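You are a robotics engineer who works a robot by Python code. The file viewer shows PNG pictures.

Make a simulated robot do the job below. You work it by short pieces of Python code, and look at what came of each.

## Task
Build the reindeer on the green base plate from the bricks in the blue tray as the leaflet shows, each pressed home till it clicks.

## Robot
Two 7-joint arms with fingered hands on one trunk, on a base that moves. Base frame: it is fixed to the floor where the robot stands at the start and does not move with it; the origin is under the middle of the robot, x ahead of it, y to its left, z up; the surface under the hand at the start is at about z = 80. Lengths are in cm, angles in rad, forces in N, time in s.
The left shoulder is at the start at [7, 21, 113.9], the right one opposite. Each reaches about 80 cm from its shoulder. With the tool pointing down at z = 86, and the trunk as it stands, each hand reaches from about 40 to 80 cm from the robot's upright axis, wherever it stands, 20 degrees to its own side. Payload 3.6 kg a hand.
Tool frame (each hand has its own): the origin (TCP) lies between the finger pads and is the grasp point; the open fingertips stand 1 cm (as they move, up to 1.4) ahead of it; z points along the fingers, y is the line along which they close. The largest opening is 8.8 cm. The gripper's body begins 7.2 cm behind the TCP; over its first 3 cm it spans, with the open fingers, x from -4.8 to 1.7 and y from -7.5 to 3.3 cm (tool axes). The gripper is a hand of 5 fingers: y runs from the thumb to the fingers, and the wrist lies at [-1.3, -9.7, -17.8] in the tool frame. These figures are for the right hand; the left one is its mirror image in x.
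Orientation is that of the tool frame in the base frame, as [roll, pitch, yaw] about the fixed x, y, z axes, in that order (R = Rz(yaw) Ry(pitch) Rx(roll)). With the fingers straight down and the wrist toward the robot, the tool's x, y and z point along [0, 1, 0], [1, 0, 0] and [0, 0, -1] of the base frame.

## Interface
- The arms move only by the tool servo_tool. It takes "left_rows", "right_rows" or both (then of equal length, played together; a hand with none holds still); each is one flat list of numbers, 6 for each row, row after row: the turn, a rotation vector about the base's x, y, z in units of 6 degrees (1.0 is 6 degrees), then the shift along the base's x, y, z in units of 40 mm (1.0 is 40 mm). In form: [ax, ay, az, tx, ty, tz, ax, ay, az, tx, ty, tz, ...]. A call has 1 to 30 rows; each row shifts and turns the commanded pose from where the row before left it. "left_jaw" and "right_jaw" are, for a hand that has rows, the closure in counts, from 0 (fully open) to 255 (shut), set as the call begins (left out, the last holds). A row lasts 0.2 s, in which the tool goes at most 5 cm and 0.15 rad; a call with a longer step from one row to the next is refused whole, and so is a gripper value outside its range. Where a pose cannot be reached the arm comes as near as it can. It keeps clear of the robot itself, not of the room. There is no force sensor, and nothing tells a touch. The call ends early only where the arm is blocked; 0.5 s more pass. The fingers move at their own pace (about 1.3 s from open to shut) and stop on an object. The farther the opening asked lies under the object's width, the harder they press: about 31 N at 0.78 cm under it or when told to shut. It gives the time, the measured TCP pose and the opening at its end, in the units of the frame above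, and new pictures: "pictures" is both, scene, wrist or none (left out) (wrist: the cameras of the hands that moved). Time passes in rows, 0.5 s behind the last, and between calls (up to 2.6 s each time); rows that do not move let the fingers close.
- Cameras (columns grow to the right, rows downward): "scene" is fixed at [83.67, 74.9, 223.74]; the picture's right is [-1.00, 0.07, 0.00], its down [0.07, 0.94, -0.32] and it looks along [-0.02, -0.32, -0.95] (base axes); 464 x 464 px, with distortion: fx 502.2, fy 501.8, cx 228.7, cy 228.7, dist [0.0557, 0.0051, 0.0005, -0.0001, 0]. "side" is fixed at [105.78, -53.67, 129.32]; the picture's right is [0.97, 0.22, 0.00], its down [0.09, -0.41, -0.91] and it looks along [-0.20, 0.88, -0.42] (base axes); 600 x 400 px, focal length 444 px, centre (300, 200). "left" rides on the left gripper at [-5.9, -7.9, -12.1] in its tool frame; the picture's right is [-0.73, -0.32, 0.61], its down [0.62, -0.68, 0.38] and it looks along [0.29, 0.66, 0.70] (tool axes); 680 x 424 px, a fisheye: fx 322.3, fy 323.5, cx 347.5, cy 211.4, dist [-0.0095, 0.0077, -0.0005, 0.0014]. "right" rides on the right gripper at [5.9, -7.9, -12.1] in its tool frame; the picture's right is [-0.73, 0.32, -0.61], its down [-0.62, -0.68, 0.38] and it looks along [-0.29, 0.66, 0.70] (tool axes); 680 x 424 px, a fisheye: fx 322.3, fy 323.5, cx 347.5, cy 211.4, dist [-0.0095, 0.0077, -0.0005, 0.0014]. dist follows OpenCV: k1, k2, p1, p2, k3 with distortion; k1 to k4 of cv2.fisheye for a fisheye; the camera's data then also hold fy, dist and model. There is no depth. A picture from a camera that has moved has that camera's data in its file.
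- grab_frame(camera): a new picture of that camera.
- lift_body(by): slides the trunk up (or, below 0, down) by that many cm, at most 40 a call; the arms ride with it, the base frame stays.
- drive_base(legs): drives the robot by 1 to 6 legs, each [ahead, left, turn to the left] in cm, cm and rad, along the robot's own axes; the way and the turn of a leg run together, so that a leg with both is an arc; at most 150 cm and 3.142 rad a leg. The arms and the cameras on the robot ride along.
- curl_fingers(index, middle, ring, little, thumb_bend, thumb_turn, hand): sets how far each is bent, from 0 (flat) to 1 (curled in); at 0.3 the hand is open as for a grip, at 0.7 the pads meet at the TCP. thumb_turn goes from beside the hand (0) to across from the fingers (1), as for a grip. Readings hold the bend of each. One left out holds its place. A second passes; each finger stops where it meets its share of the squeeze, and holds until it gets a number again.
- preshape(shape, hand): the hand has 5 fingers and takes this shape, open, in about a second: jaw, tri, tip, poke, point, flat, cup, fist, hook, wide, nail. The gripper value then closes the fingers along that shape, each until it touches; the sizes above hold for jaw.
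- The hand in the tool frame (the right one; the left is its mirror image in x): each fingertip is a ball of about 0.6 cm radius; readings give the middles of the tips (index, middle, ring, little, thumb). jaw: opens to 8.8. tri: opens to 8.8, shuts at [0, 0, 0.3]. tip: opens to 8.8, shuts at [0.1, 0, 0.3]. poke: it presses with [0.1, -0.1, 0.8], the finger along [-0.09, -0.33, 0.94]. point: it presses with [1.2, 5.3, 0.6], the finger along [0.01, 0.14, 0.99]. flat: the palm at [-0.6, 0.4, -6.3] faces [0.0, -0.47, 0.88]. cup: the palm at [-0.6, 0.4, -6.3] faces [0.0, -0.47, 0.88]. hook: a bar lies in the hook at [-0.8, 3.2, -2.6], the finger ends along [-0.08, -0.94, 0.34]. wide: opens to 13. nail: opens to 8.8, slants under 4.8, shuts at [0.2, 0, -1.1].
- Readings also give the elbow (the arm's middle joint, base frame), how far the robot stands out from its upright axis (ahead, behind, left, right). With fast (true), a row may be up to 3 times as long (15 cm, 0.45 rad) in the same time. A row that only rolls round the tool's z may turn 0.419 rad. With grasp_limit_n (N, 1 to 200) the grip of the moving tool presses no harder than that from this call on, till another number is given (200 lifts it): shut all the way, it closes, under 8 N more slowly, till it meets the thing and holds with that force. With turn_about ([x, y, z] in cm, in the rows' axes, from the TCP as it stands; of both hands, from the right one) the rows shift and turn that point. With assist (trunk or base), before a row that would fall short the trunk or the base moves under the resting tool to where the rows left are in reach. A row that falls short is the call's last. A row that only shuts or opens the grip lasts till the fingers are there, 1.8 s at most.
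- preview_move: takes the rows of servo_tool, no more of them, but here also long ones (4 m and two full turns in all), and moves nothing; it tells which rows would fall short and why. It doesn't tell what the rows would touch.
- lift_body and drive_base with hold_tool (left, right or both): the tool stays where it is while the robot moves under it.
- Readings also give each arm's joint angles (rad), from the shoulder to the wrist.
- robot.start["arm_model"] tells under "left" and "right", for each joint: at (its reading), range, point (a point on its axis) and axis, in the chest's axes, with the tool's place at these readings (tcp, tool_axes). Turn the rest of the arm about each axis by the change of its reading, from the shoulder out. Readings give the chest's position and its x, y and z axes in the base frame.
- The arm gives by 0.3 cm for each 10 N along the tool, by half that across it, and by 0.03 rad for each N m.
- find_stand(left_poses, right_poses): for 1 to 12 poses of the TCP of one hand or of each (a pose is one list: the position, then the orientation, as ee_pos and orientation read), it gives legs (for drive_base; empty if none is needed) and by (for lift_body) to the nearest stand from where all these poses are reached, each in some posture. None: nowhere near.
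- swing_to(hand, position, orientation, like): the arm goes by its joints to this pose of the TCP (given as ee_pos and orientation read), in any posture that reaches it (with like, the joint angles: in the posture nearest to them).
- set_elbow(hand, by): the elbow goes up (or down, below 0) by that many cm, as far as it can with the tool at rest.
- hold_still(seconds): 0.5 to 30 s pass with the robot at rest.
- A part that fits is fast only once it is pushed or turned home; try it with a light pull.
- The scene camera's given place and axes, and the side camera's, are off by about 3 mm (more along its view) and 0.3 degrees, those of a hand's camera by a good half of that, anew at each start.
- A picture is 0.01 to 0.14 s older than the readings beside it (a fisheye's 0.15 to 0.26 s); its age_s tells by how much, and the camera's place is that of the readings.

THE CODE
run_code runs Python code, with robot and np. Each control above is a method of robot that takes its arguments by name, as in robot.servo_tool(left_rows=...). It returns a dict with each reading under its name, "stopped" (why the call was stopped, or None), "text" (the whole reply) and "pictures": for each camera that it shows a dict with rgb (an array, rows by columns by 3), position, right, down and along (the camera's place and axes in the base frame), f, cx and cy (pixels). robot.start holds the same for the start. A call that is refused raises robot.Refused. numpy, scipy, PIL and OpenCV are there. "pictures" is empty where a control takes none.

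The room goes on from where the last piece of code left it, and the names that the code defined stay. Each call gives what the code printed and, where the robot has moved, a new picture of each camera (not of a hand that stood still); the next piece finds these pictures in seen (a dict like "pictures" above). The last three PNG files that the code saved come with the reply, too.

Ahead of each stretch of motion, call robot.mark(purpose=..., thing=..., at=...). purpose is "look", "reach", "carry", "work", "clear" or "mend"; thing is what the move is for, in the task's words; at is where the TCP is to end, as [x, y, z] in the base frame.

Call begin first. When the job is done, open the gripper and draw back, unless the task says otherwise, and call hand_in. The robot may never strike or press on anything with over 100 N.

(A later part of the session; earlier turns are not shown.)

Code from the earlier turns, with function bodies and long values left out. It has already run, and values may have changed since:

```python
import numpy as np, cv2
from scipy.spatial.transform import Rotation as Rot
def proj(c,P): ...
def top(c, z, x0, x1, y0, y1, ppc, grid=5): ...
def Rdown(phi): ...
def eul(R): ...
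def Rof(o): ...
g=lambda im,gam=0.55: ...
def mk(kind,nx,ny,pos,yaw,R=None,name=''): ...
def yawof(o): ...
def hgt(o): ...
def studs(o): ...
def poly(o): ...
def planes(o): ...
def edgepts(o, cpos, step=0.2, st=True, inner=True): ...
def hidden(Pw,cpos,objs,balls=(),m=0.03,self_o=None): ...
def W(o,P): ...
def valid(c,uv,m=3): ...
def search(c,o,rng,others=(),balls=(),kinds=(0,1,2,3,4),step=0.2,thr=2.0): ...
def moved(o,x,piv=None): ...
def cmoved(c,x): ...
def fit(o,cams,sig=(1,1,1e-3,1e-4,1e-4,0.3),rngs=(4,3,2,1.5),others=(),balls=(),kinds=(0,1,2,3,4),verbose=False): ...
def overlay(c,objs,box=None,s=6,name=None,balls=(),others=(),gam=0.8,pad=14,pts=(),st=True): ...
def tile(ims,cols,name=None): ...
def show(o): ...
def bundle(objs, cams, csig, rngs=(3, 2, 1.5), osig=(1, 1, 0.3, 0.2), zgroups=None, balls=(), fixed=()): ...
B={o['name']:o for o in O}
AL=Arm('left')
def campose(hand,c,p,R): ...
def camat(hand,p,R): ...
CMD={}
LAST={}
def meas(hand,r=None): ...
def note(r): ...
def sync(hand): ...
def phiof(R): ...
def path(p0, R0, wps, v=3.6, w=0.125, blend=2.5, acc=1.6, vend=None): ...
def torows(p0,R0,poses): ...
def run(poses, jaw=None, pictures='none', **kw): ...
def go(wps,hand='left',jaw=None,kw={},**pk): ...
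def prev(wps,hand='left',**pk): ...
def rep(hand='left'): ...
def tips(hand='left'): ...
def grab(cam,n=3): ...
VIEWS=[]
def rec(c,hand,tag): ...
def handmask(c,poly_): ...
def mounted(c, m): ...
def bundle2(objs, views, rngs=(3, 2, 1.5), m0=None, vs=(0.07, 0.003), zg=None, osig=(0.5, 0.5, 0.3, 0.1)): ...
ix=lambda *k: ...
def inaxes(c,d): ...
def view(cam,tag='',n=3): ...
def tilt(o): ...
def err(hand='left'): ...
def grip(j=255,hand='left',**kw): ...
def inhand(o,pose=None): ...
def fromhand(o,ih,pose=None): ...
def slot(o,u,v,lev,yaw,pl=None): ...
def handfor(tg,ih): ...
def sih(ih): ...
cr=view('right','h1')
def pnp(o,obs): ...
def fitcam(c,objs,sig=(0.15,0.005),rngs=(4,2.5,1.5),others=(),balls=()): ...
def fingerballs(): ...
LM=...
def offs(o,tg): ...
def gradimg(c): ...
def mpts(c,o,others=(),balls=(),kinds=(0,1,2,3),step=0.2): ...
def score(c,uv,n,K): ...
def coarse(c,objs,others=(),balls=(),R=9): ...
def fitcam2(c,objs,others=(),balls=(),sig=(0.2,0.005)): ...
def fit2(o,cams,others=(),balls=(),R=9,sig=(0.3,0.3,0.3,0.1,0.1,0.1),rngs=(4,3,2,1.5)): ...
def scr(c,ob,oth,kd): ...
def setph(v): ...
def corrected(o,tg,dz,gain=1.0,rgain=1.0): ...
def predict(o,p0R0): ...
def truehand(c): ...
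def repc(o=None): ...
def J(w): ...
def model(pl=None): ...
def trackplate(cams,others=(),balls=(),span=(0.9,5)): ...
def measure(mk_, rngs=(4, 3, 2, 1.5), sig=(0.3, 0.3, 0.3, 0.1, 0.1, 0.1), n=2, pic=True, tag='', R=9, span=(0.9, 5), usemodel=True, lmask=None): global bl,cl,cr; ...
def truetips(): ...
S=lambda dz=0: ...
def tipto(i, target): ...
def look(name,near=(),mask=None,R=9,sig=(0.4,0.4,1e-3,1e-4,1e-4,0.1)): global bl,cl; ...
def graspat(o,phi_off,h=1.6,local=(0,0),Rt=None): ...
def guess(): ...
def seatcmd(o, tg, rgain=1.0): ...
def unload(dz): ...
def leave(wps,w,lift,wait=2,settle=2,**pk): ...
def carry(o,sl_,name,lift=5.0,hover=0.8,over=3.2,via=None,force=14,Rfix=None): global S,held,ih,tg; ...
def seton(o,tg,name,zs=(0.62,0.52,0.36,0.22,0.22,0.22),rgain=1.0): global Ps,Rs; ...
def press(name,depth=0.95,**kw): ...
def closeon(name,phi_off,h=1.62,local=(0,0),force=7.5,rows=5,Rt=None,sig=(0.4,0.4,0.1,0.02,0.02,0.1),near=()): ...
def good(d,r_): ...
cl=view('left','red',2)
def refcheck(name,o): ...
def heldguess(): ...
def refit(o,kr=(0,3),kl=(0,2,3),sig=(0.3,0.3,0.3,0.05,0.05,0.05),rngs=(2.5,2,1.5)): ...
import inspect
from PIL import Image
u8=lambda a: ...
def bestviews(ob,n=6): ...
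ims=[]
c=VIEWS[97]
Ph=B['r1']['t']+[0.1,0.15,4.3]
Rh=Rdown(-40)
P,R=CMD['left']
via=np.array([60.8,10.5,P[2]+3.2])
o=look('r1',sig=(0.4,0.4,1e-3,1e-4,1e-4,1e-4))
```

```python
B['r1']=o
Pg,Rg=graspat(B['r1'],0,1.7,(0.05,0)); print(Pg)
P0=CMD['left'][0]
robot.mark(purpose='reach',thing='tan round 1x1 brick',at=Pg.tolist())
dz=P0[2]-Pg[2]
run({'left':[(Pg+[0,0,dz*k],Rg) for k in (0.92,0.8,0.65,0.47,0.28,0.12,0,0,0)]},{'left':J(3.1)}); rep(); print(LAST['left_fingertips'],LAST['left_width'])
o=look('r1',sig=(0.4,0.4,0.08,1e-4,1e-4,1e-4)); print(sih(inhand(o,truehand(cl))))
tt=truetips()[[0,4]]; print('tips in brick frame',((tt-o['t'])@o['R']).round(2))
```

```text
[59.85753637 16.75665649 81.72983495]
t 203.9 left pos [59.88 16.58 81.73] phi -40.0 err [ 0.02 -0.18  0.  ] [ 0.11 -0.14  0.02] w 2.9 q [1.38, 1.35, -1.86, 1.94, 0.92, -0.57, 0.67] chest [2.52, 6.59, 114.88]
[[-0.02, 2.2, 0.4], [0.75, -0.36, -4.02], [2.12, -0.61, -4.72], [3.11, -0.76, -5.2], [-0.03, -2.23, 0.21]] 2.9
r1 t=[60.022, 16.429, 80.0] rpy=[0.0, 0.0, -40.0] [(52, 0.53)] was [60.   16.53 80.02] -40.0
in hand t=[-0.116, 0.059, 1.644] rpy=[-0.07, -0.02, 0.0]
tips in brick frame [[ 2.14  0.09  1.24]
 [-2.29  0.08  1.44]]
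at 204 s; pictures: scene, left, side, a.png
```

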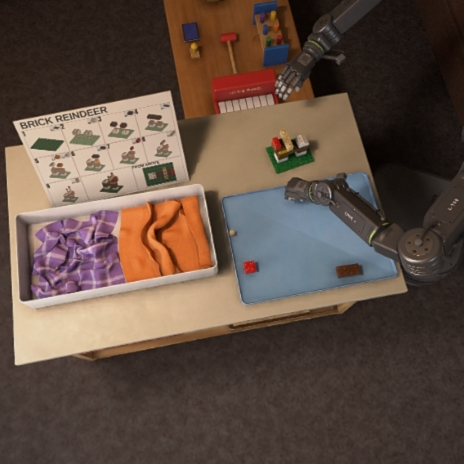

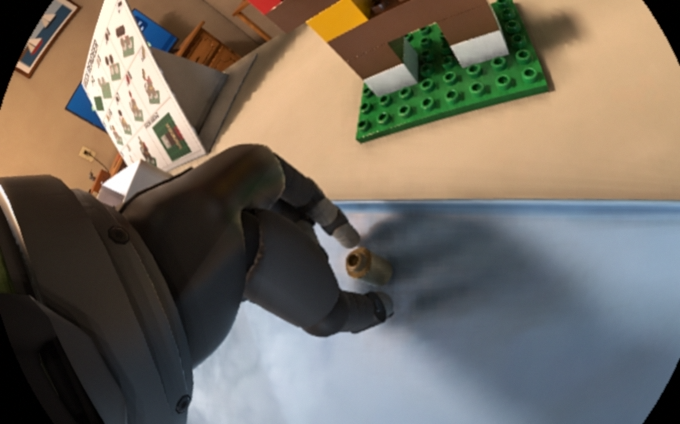

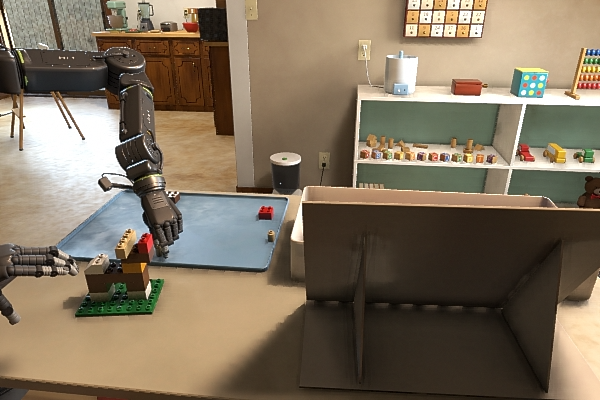

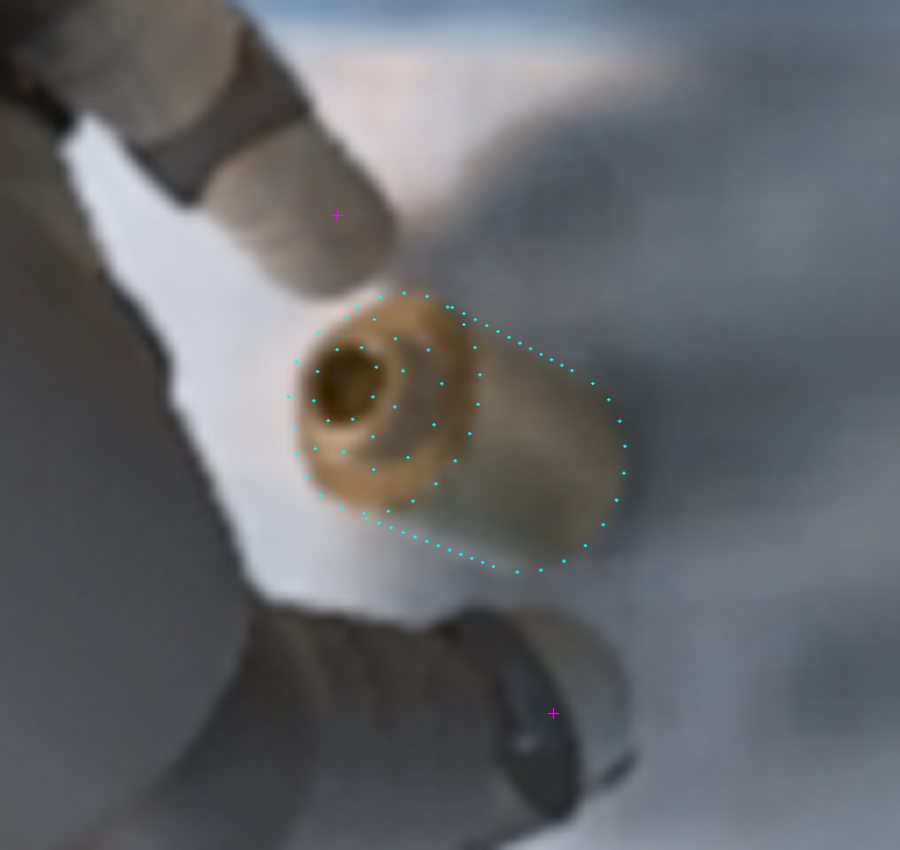

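```python
B['r1']=o
P0,Rg=CMD['left']; Pg=P0+Rg@np.array([-0.1,0.07,0.0])
run({'left':[(Pg,Rg)]*5},{'left':255},grasp_limit_n=6.0); rep(); print(LAST['left_fingertips'],LAST['left_width'])
o=look('r1',sig=(0.4,0.4,0.1,0.05,0.05,1e-4)); print(sih(inhand(o,truehand(cl))))
tt=truetips()[[0,4]]; print('tips in brick frame',((tt-o['t'])@o['R']).round(2))
```

```text
t 205.5 left pos [59.89 16.43 81.63] phi -40.0 err [ 0.04 -0.21 -0.1 ] [ 0.11 -0.14  0.02] w 0.92 q [1.38, 1.35, -1.86, 1.94, 0.91, -0.58, 0.68] chest [2.51, 6.59, 114.88]
[[-0.11, 1.03, 0.45], [0.64, -0.27, -4.52], [2.1, -0.62, -4.93], [2.99, -0.62, -5.6], [0.01, -1.33, 0.29]] 0.92
r1 t=[59.958, 16.446, 79.992] rpy=[-0.38, -0.13, -40.0] [(33, 0.32)] was [60.02 16.43 80.  ] -40.0
in hand t=[0.007, 0.083, 1.599] rpy=[-0.46, -0.11, -0.06]
tips in brick frame [[ 0.95 -0.13  1.15]
 [-1.41 -0.01  1.31]]
at 206 s; pictures: scene, left, side, a.png
```

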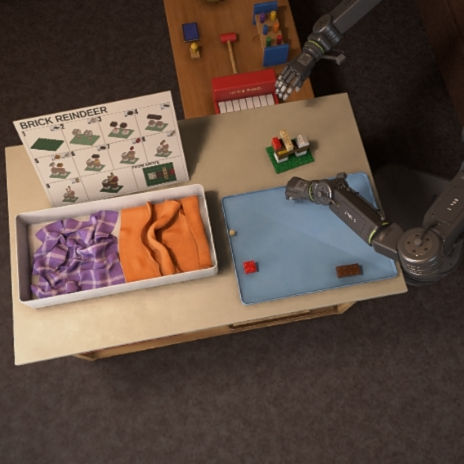

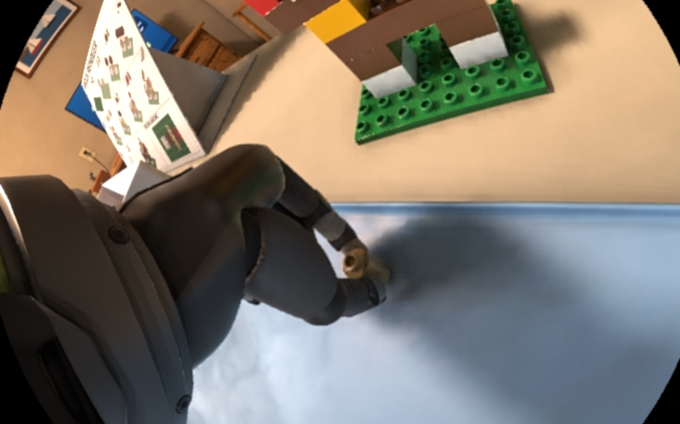

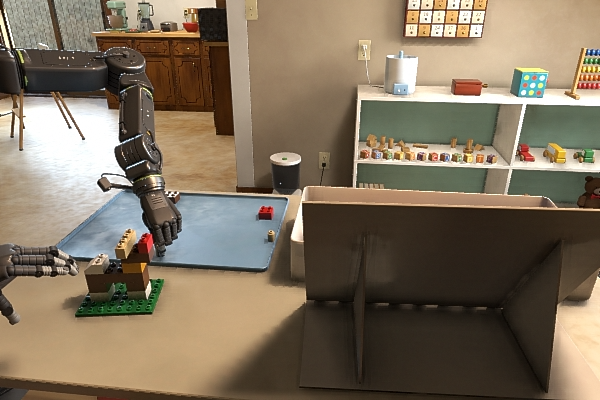

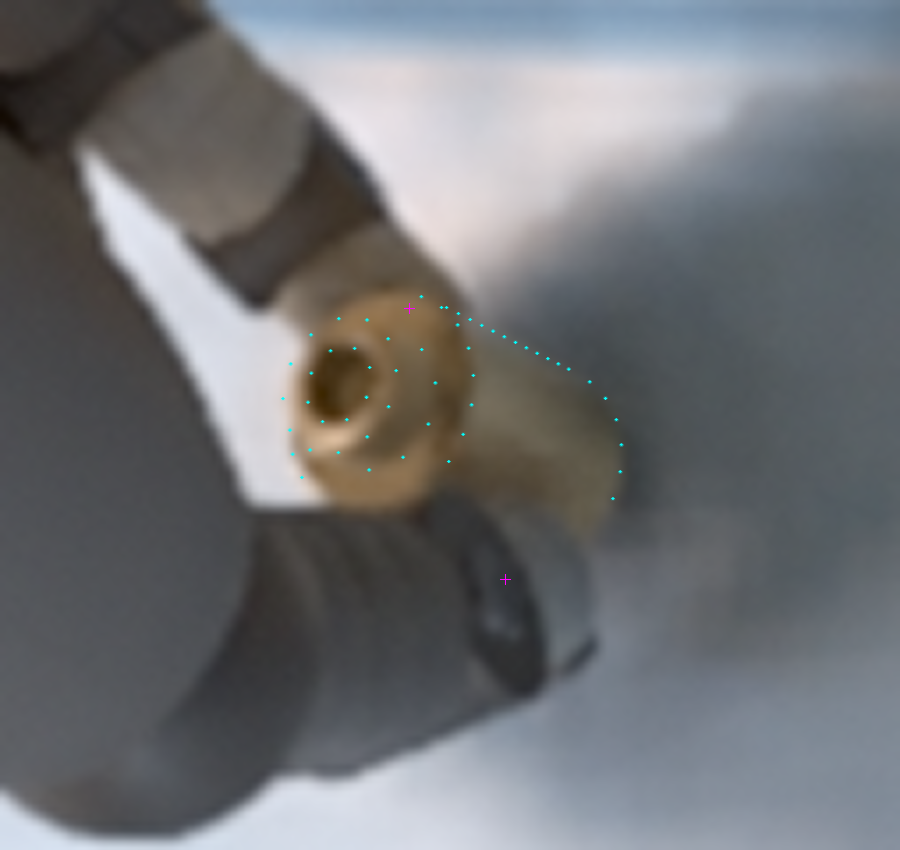

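```python
carry(o,(2.4,-2.4,6,-39),'tan round 1x1 brick',lift=6.5,hover=0.8,over=2.3,via=[(np.array([61.2,8.5,95.8]),Rdown(-28))],force=7)
SR=(0.3,0.3,0.3,0.1,0.1,1e-4)
o=measure(lambda:S(0.8),R=9,sig=SR); tg=S(); d,r_=offs(o,tg); repc(o)
refcheck('tan',o); refcheck('b3',o)
```

```text
t 208.7 left pos [63.21  0.38 94.33] phi -22.6 err [-0.02 -0.27 -0.01] [-0.37 -0.3  -0.27] w 0.95 q [1.63, 0.88, -1.72, 1.84, 0.98, -1.15, 1.16] chest [2.58, 6.53, 114.56]
[[-0.11, 1.03, 0.45], [0.76, -0.18, -4.85], [2.07, -0.45, -5.49], [3.19, -0.42, -5.83], [0.0, -1.22, 0.24]]
plate [60.29  2.04 79.73] 16.73 moved [ 0.16 -0.01] 0.09
cams [-0.181 -0.322  0.018 -0.003 -0.002  0.001] (941, 0.3) 0.67 [ 0.019  0.022 -0.143  0.002 -0.002 -0.   ] (1323, 0.25) 0.6
off uvz [-0.088 -0.2    0.864] rot [ 1.54  0.72 -0.  ] [(37, 0.24), (44, 0.58)]
hand by camera - cmd [ 0.02 -0.4  -0.09] [-0.36 -0.38 -0.16] in hand t=[-0.032, -0.002, 1.497] rpy=[0.47, 1.9, 0.19]
ref tan off uvz [ 0.011  0.01  -0.005] rot [-0.01 -0.02 -0.13] [(108, 0.28), (151, 0.25)]
ref b3 off uvz [0.001 0.003 0.024] rot [ 0.01 -0.14 -0.07] [(53, 0.3), (80, 0.2)]
at 209 s; pictures: scene, left, side, a.png
```

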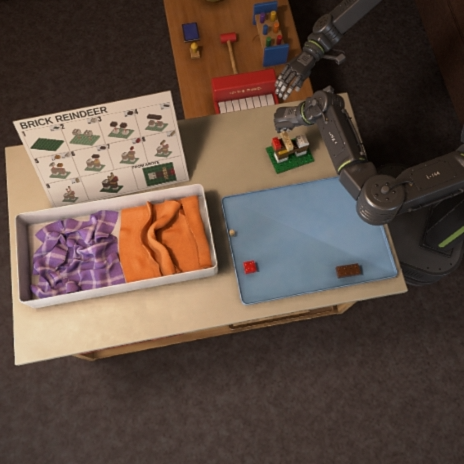

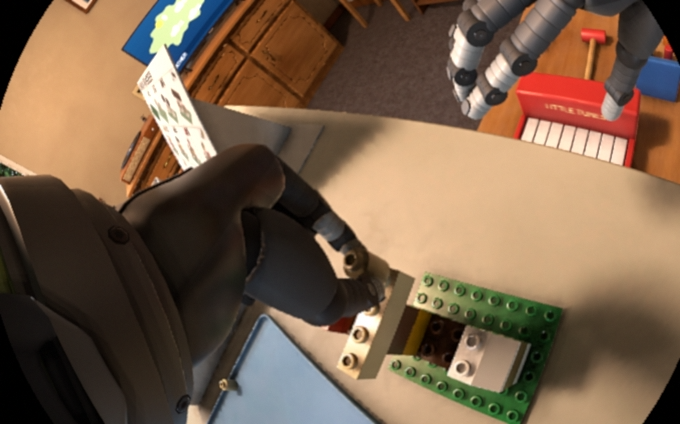

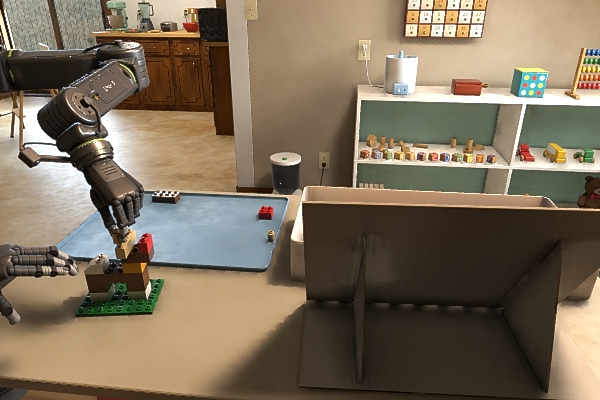

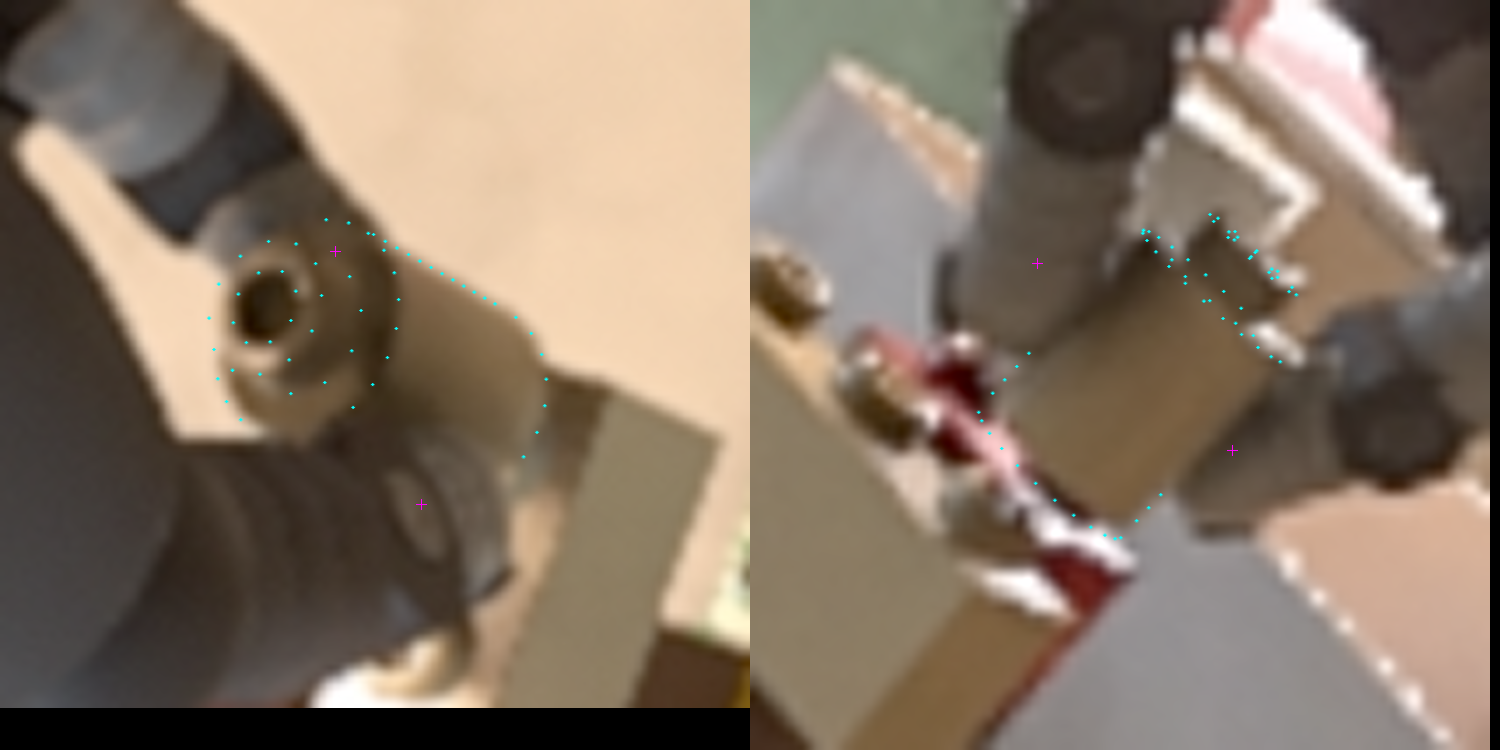

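```python
al=[B['plate']]+model()
def bigs(o,tg=None):
    tan=[m for m in model() if m['name']=='tan']
    a=overlay(cr,[o],s=-700,others=al,pad=10,gam=0.8); 
    uv=proj(cr,(o['t']+[0,0,1.0])[None])[0]; x0,y0=int(uv[0]-26),int(uv[1]-26)
    b=cv2.resize(u8(cr['rgb'][y0:y0+52,x0:x0+52]),(700,700),interpolation=cv2.INTER_CUBIC)
    c_=overlay(cl,[o],s=-700,others=al,pad=10,gam=0.6)
    uv=proj(cl,(o['t']+[0,0,1.0])[None])[0]; x0,y0=int(uv[0]-36),int(uv[1]-36)
    d_=cv2.resize(u8(255*(cl['rgb'][y0:y0+72,x0:x0+72]/255)**0.6),(700,700),interpolation=cv2.INTER_CUBIC)
    tile([a,b,c_,d_],2,'b.png')
bigs(o)
for kr,kl in [((0,3),(0,2,3)),((3,),(0,2,3)),((0,),(0,2,3)),((0,3),(2,)),((0,3),(0,3)),((0,1,2,3,4),(0,1,2,3,4))]:
    try:
        x=refit(o,kr,kl,sig=(0.3,0.3,0.3,0.03,0.03,1e-4)); print(kr,kl,end=' '); offs(x,tg)
    except Exception as e: print(kr,kl,e)
P,T,K=edgepts(o,np.asarray(cr['position']))[:3] if False else (None,None,None)
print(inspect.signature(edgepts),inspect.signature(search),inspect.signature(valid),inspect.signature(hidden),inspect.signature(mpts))
```

```text
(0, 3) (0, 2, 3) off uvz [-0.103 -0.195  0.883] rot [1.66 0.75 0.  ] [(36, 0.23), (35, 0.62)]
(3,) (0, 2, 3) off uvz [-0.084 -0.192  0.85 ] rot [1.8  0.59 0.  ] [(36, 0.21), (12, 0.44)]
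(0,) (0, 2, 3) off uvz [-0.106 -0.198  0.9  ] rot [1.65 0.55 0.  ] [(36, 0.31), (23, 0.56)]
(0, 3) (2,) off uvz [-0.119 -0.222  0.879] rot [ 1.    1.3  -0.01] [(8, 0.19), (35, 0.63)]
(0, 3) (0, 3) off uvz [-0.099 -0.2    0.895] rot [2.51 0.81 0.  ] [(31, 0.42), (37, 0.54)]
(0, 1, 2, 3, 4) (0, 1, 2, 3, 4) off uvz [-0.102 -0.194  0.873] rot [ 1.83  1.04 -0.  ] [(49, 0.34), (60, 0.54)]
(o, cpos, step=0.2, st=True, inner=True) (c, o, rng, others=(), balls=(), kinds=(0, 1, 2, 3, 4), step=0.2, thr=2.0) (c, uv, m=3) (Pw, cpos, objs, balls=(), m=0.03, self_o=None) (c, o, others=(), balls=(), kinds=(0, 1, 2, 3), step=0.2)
at 209 s; pictures: b.png
```

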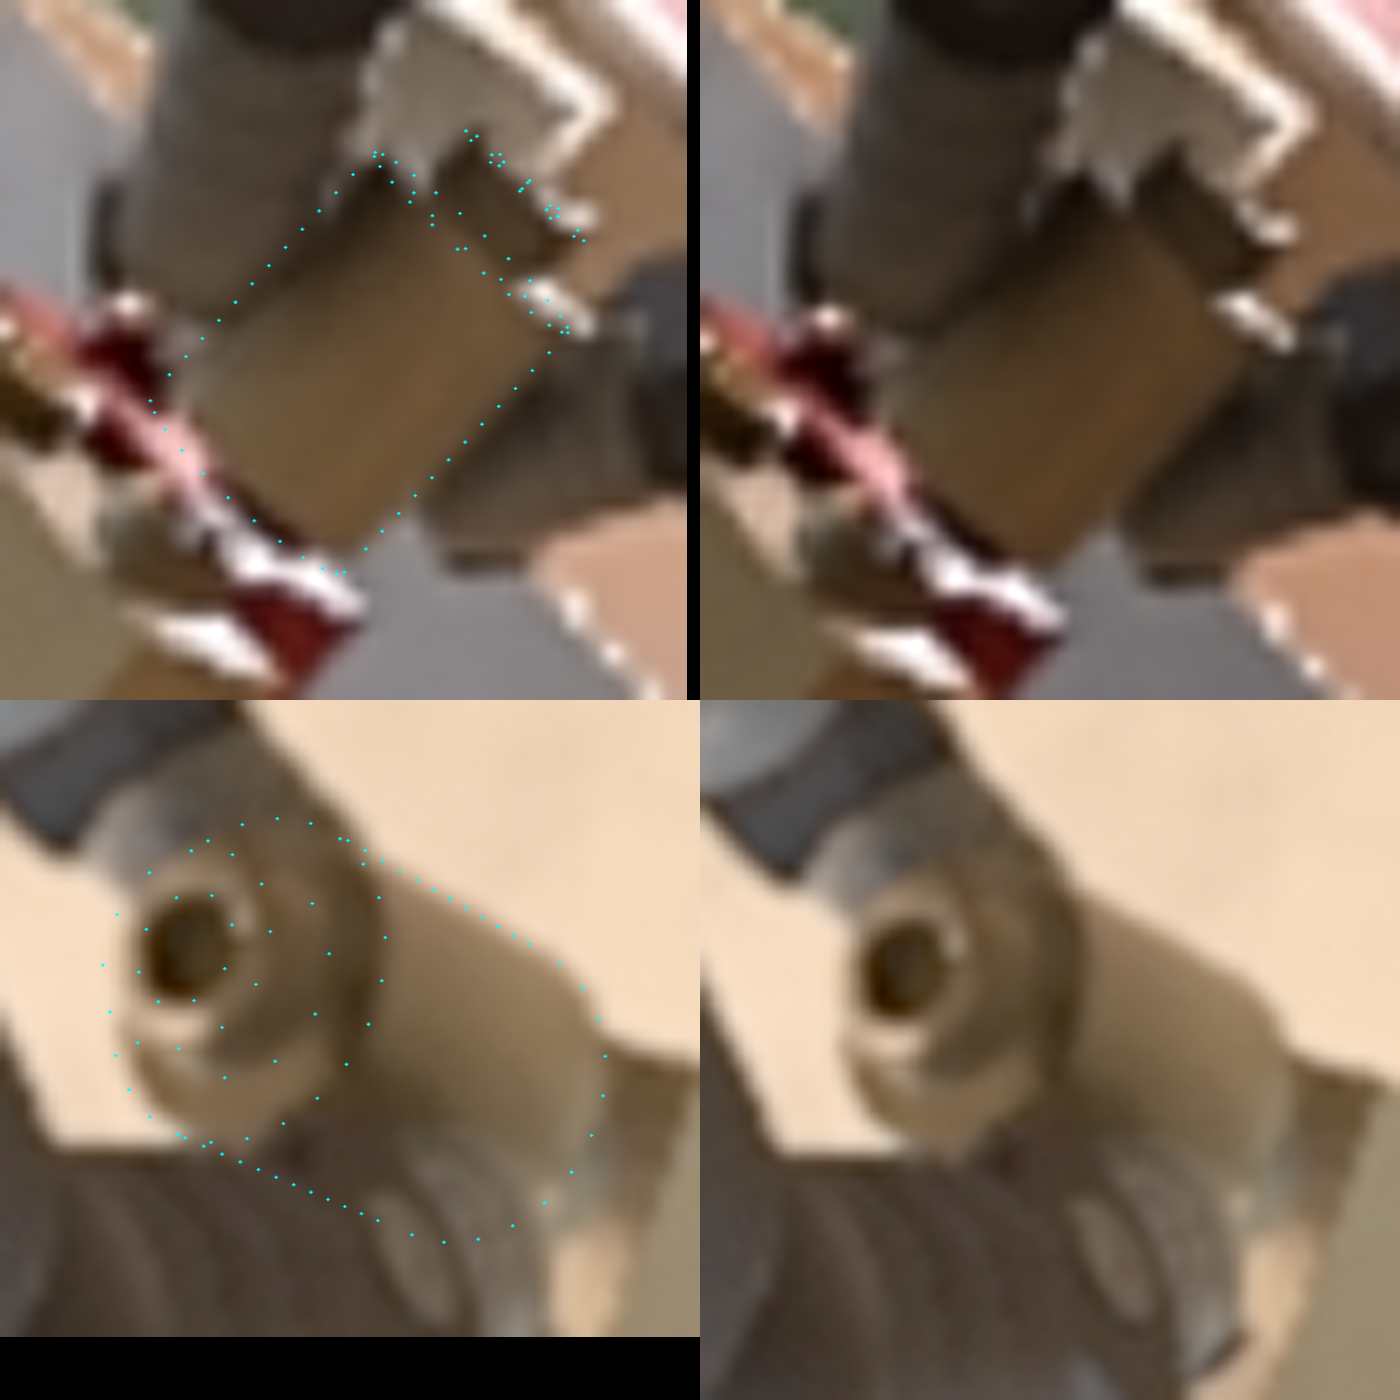

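```python
SR2=(0.3,0.3,0.3,0.03,0.03,1e-4)
o=refit(o,(0,3),(0,2,3),sig=SR2)
tgc=moved(tg,np.r_[B['plate']['R']@np.array([0.006,0.01,0]),0,0,0])
seton(o,tgc,'tan round 1x1 brick',zs=(0.75,0.66,0.6,0.6,0.6,0.6),rgain=0.7)
ihm=inhand(o,truehand(cl))
o=measure(lambda:S(0.55),R=4,sig=SR2,pic=False); tg=S(); d,r_=offs(o,tg); repc(o); x=refit(o,sig=SR2); offs(x,tg)
refcheck('tan',o); bigs(o)
```

```text
t 210.0 left pos [63.29  0.74 93.95] phi -22.6 err [ 0.04 -0.16 -0.02] [ 0.18 -0.16 -0.27] w 0.95 q [1.62, 0.89, -1.72, 1.85, 0.95, -1.13, 1.18] chest [2.57, 6.54, 114.56]
plate [60.3   2.03 79.73] 16.75 moved [ 0.01 -0.01] 0.02
cams [-0.098 -0.333 -0.017 -0.001 -0.002  0.003] (907, 0.29) 0.67 [ 0.03   0.028 -0.131  0.002 -0.001  0.   ] (1292, 0.24) 0.6
off uvz [-0.013  0.037  0.533] rot [ 0.92  0.57 -0.  ] [(39, 0.3), (44, 0.5)]
hand by camera - cmd [ 0.04 -0.39 -0.08] [ 0.08 -0.31 -0.08] in hand t=[-0.057, -0.041, 1.46] rpy=[0.28, 2.31, 0.13]
off uvz [-0.018  0.043  0.529] rot [ 1.36  0.92 -0.  ] [(40, 0.38), (36, 0.48)]
ref tan off uvz [ 0.009 -0.004 -0.005] rot [ 0.   -0.05 -0.2 ] [(106, 0.23), (143, 0.26)]
at 210 s; pictures: scene, left, side, b.png
```

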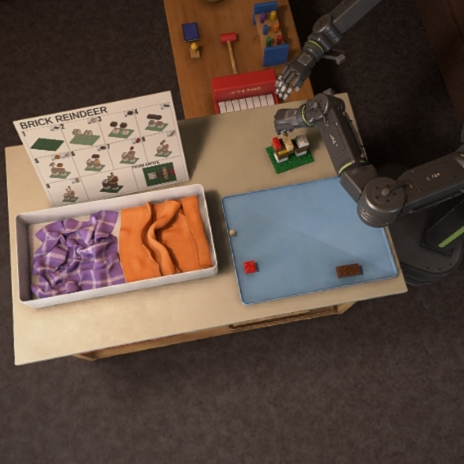

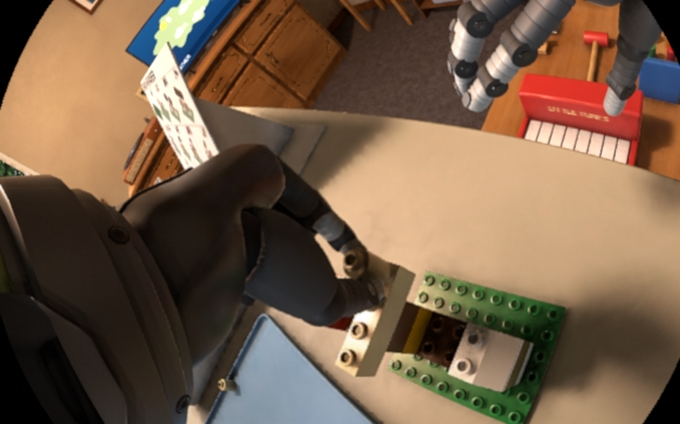

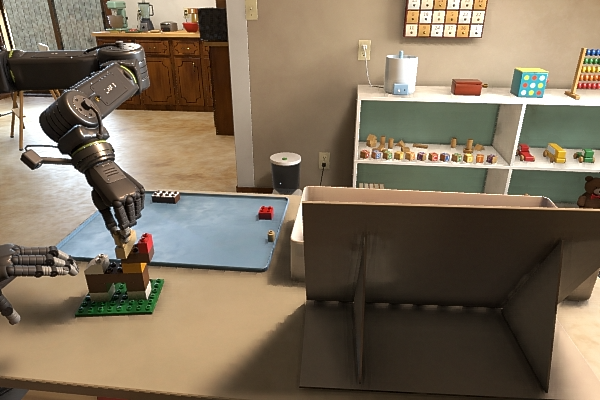

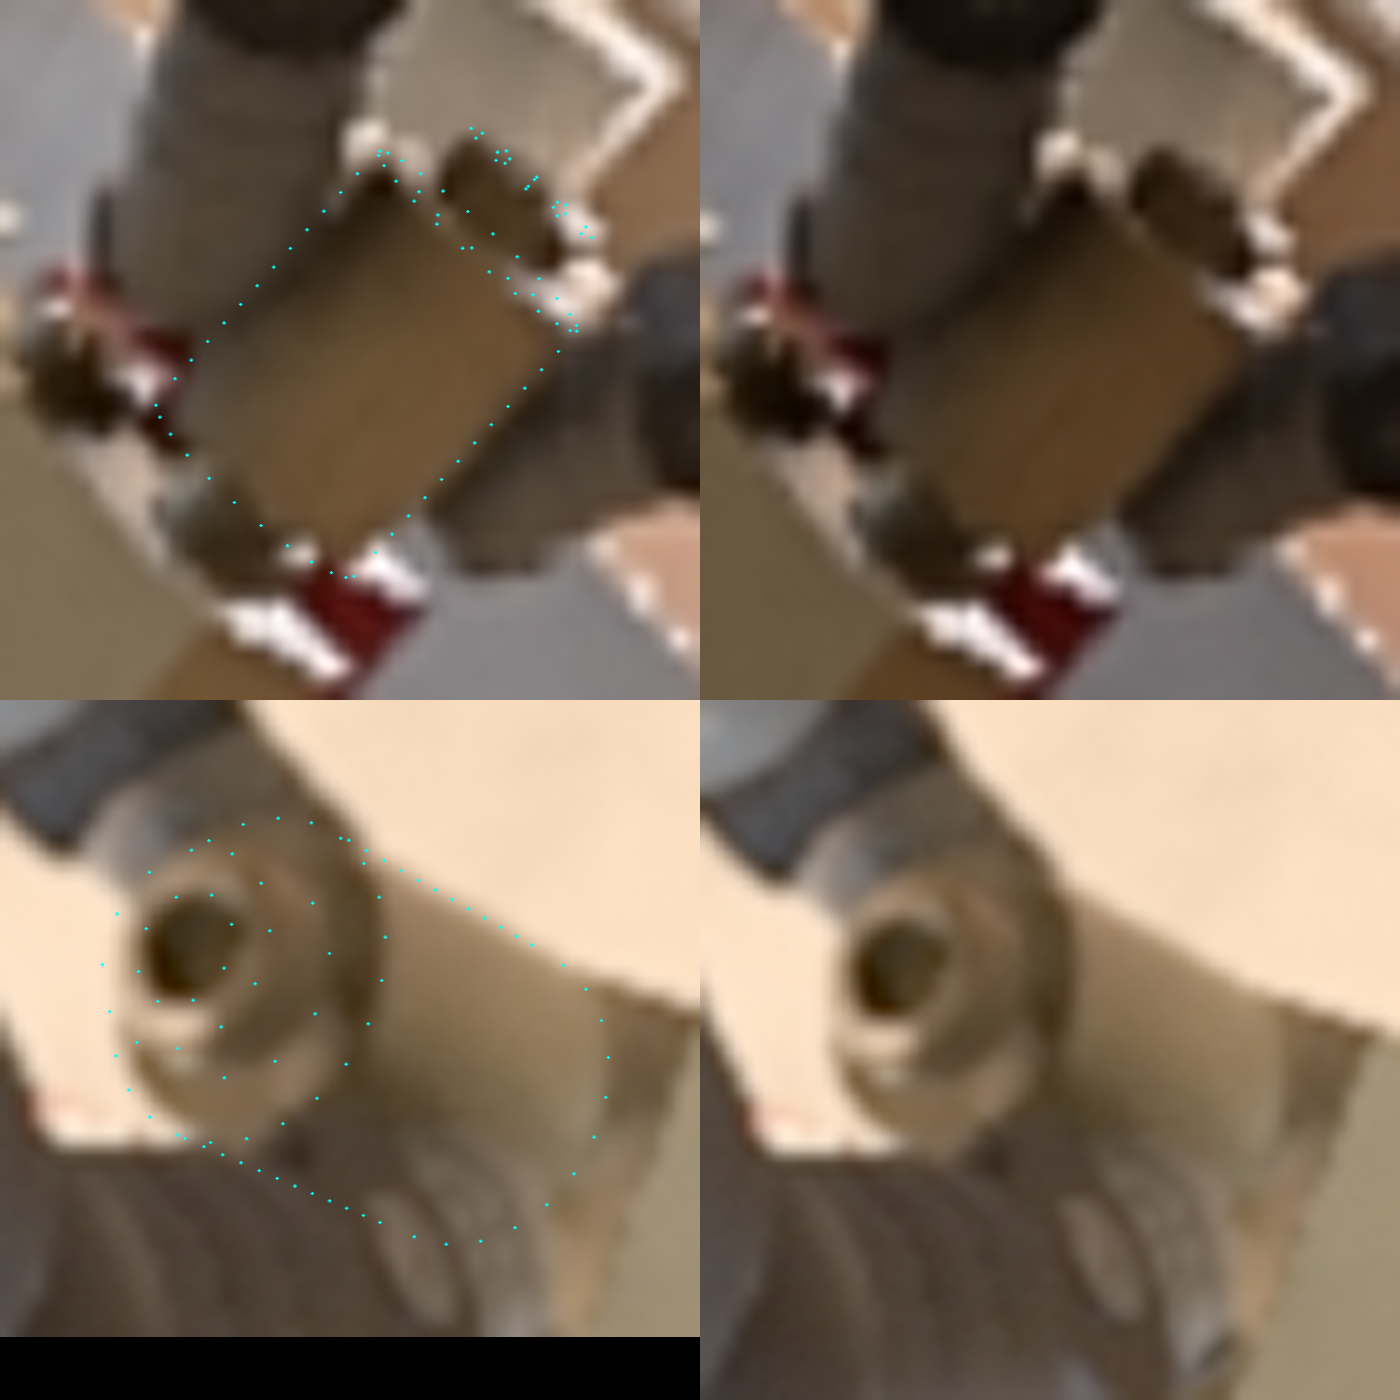

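```python
tgc=moved(tg,np.r_[B['plate']['R']@np.array([0.004,0.005,0]),0,0,0])
seton(o,tgc,'tan round 1x1 brick',zs=(0.5,0.38,0.3,0.3,0.3),rgain=0.0)
o=measure(lambda:S(0.35),R=3,sig=SR2,pic=False); tg=S(); d,r_=offs(o,tg); repc(o); x=refit(o,sig=SR2); offs(x,tg)
refcheck('tan',o); bigs(o)
```

```text
t 211.8 left pos [63.33  0.43 93.63] phi -22.6 err [ 0.05 -0.45 -0.02] [ 0.14 -0.27 -0.27] w 0.96 q [1.61, 0.89, -1.72, 1.85, 0.95, -1.13, 1.18] chest [2.56, 6.53, 114.56]
plate [60.31  1.99 79.73] 16.57 moved [ 0.01 -0.05] -0.18
cams [-0.007 -0.342  0.054 -0.001 -0.002  0.002] (897, 0.31) 0.67 [ 0.029  0.026 -0.118  0.001 -0.001  0.   ] (1276, 0.23) 0.61
off uvz [-0.003  0.016  0.329] rot [0.53 0.44 0.  ] [(34, 0.25), (42, 0.39)]
hand by camera - cmd [ 0.05 -0.43 -0.03] [ 0.06 -0.35 -0.07] in hand t=[-0.072, -0.052, 1.401] rpy=[0.06, 2.01, -0.06]
off uvz [-0.017  0.023  0.336] rot [0.77 0.62 0.  ] [(35, 0.29), (33, 0.36)]
ref tan off uvz [ 0.011 -0.002 -0.005] rot [-0.03 -0.04 -0.2 ] [(101, 0.24), (140, 0.24)]
at 212 s; pictures: scene, side, b.png
```

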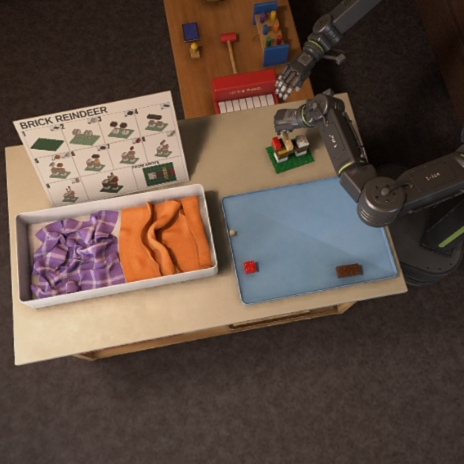

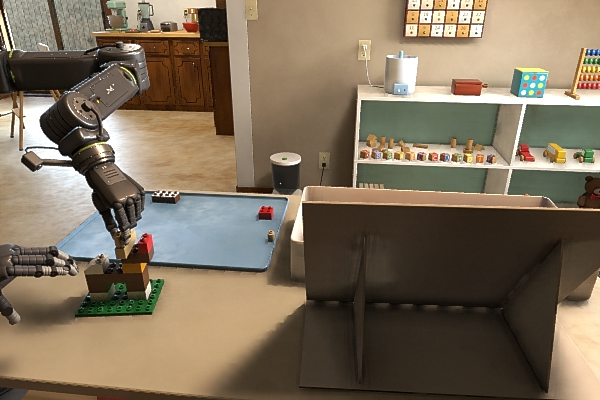

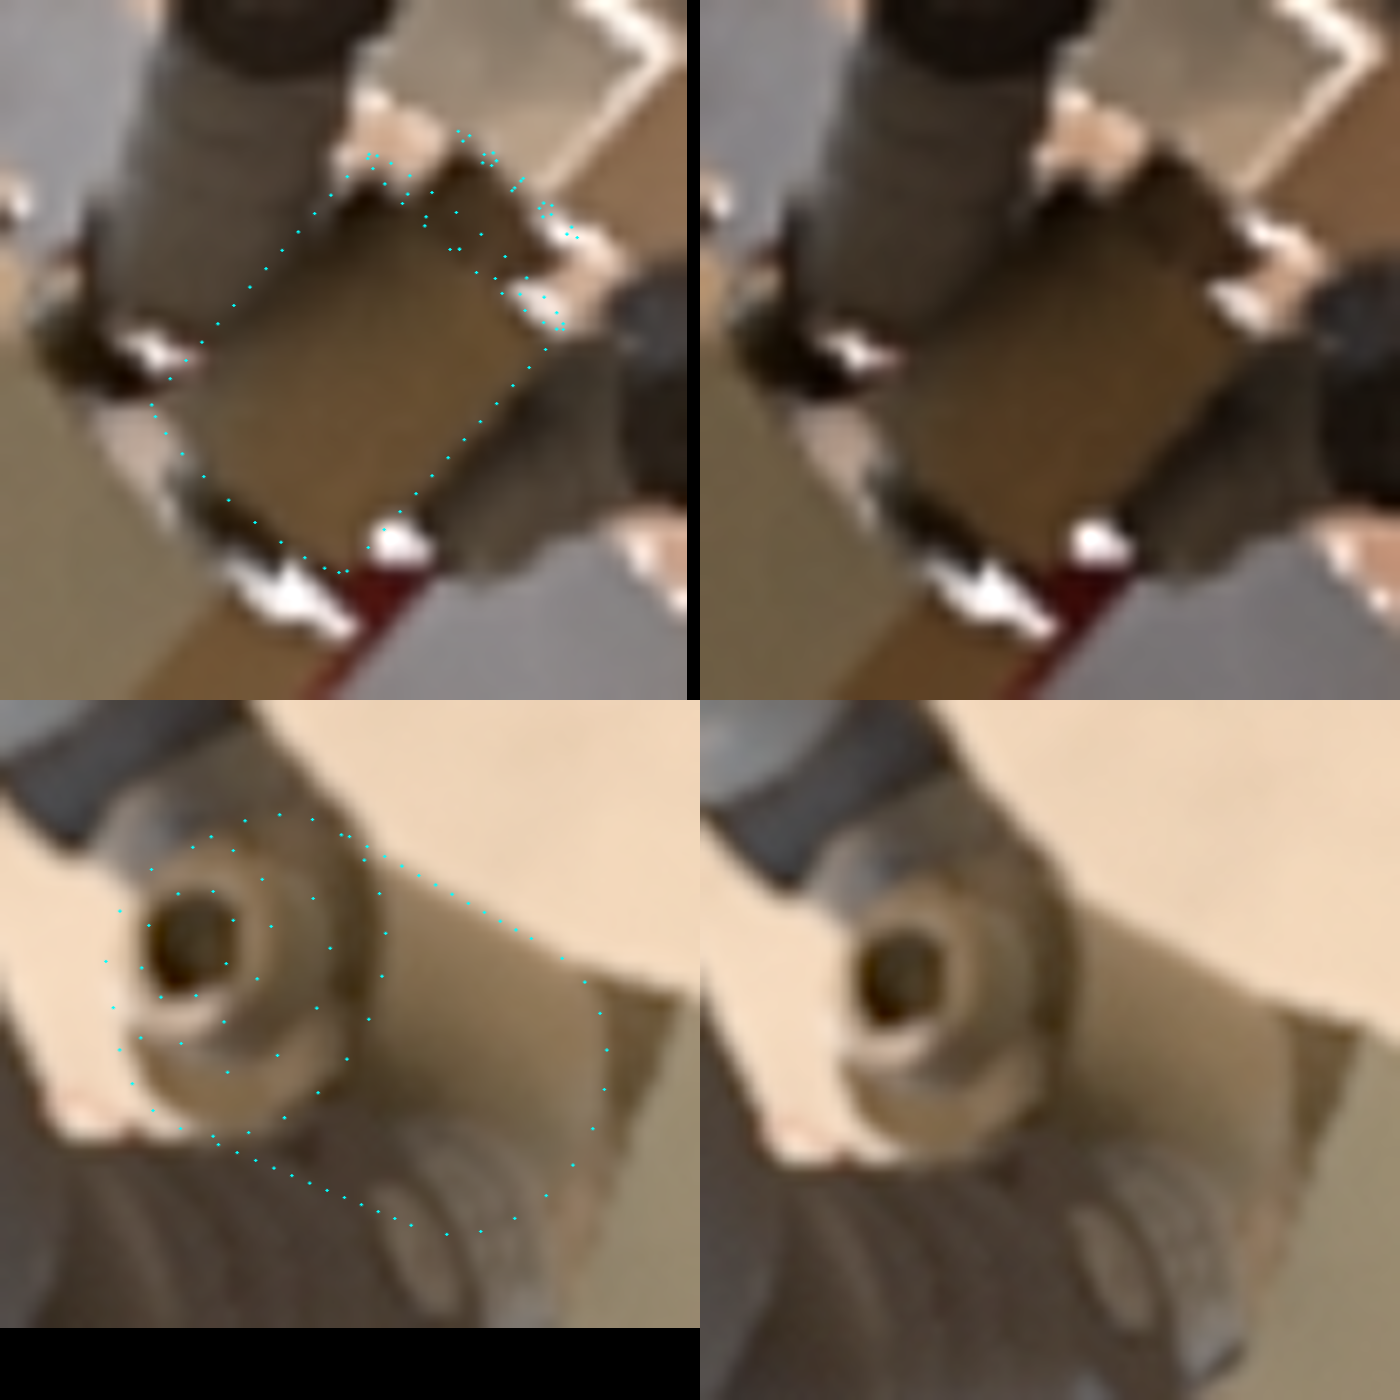

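```python
press('tan round 1x1 brick',0.28)
o=measure(lambda:S(0.03),R=4,sig=SR2,pic=False); tg=S(); d,r_=offs(o,tg); repc(o); x=refit(o,sig=SR2); offs(x,tg)
refcheck('tan',o); bigs(o)
```

```text
t 212.6 left pos [63.21  0.61 93.3 ] phi -22.6 err [-0.07 -0.27  0.23] [ 0.03 -0.22 -0.27] w 1.0 q [1.6, 0.89, -1.73, 1.85, 0.93, -1.12, 1.19] chest [2.47, 6.58, 114.7]
[[-0.05, 1.07, 0.42], [0.76, -0.18, -4.85], [2.07, -0.45, -5.49], [3.19, -0.42, -5.83], [-0.03, -1.28, 0.22]]
plate [60.25  2.01 79.73] 16.54 moved [-0.06  0.02] -0.03
cams [-0.097 -0.184  0.065 -0.002 -0.002  0.002] (884, 0.31) 0.66 [ 0.031  0.047 -0.118  0.    -0.002  0.   ] (1246, 0.22) 0.6
off uvz [-0.016 -0.007 -0.034] rot [ 0.4   0.23 -0.  ] [(39, 0.46), (40, 0.51)]
hand by camera - cmd [-0.05 -0.43  0.12] [-0.05 -0.39 -0.02] in hand t=[-0.062, -0.013, 1.338] rpy=[0.18, 1.83, -0.14]
off uvz [-0.012 -0.017 -0.022] rot [0.8  0.12 0.  ] [(41, 0.59), (32, 0.38)]
ref tan off uvz [ 0.012 -0.007 -0.007] rot [ 0.04 -0.03 -0.33] [(92, 0.26), (130, 0.21)]
at 213 s; pictures: scene, left, side, b.png
```

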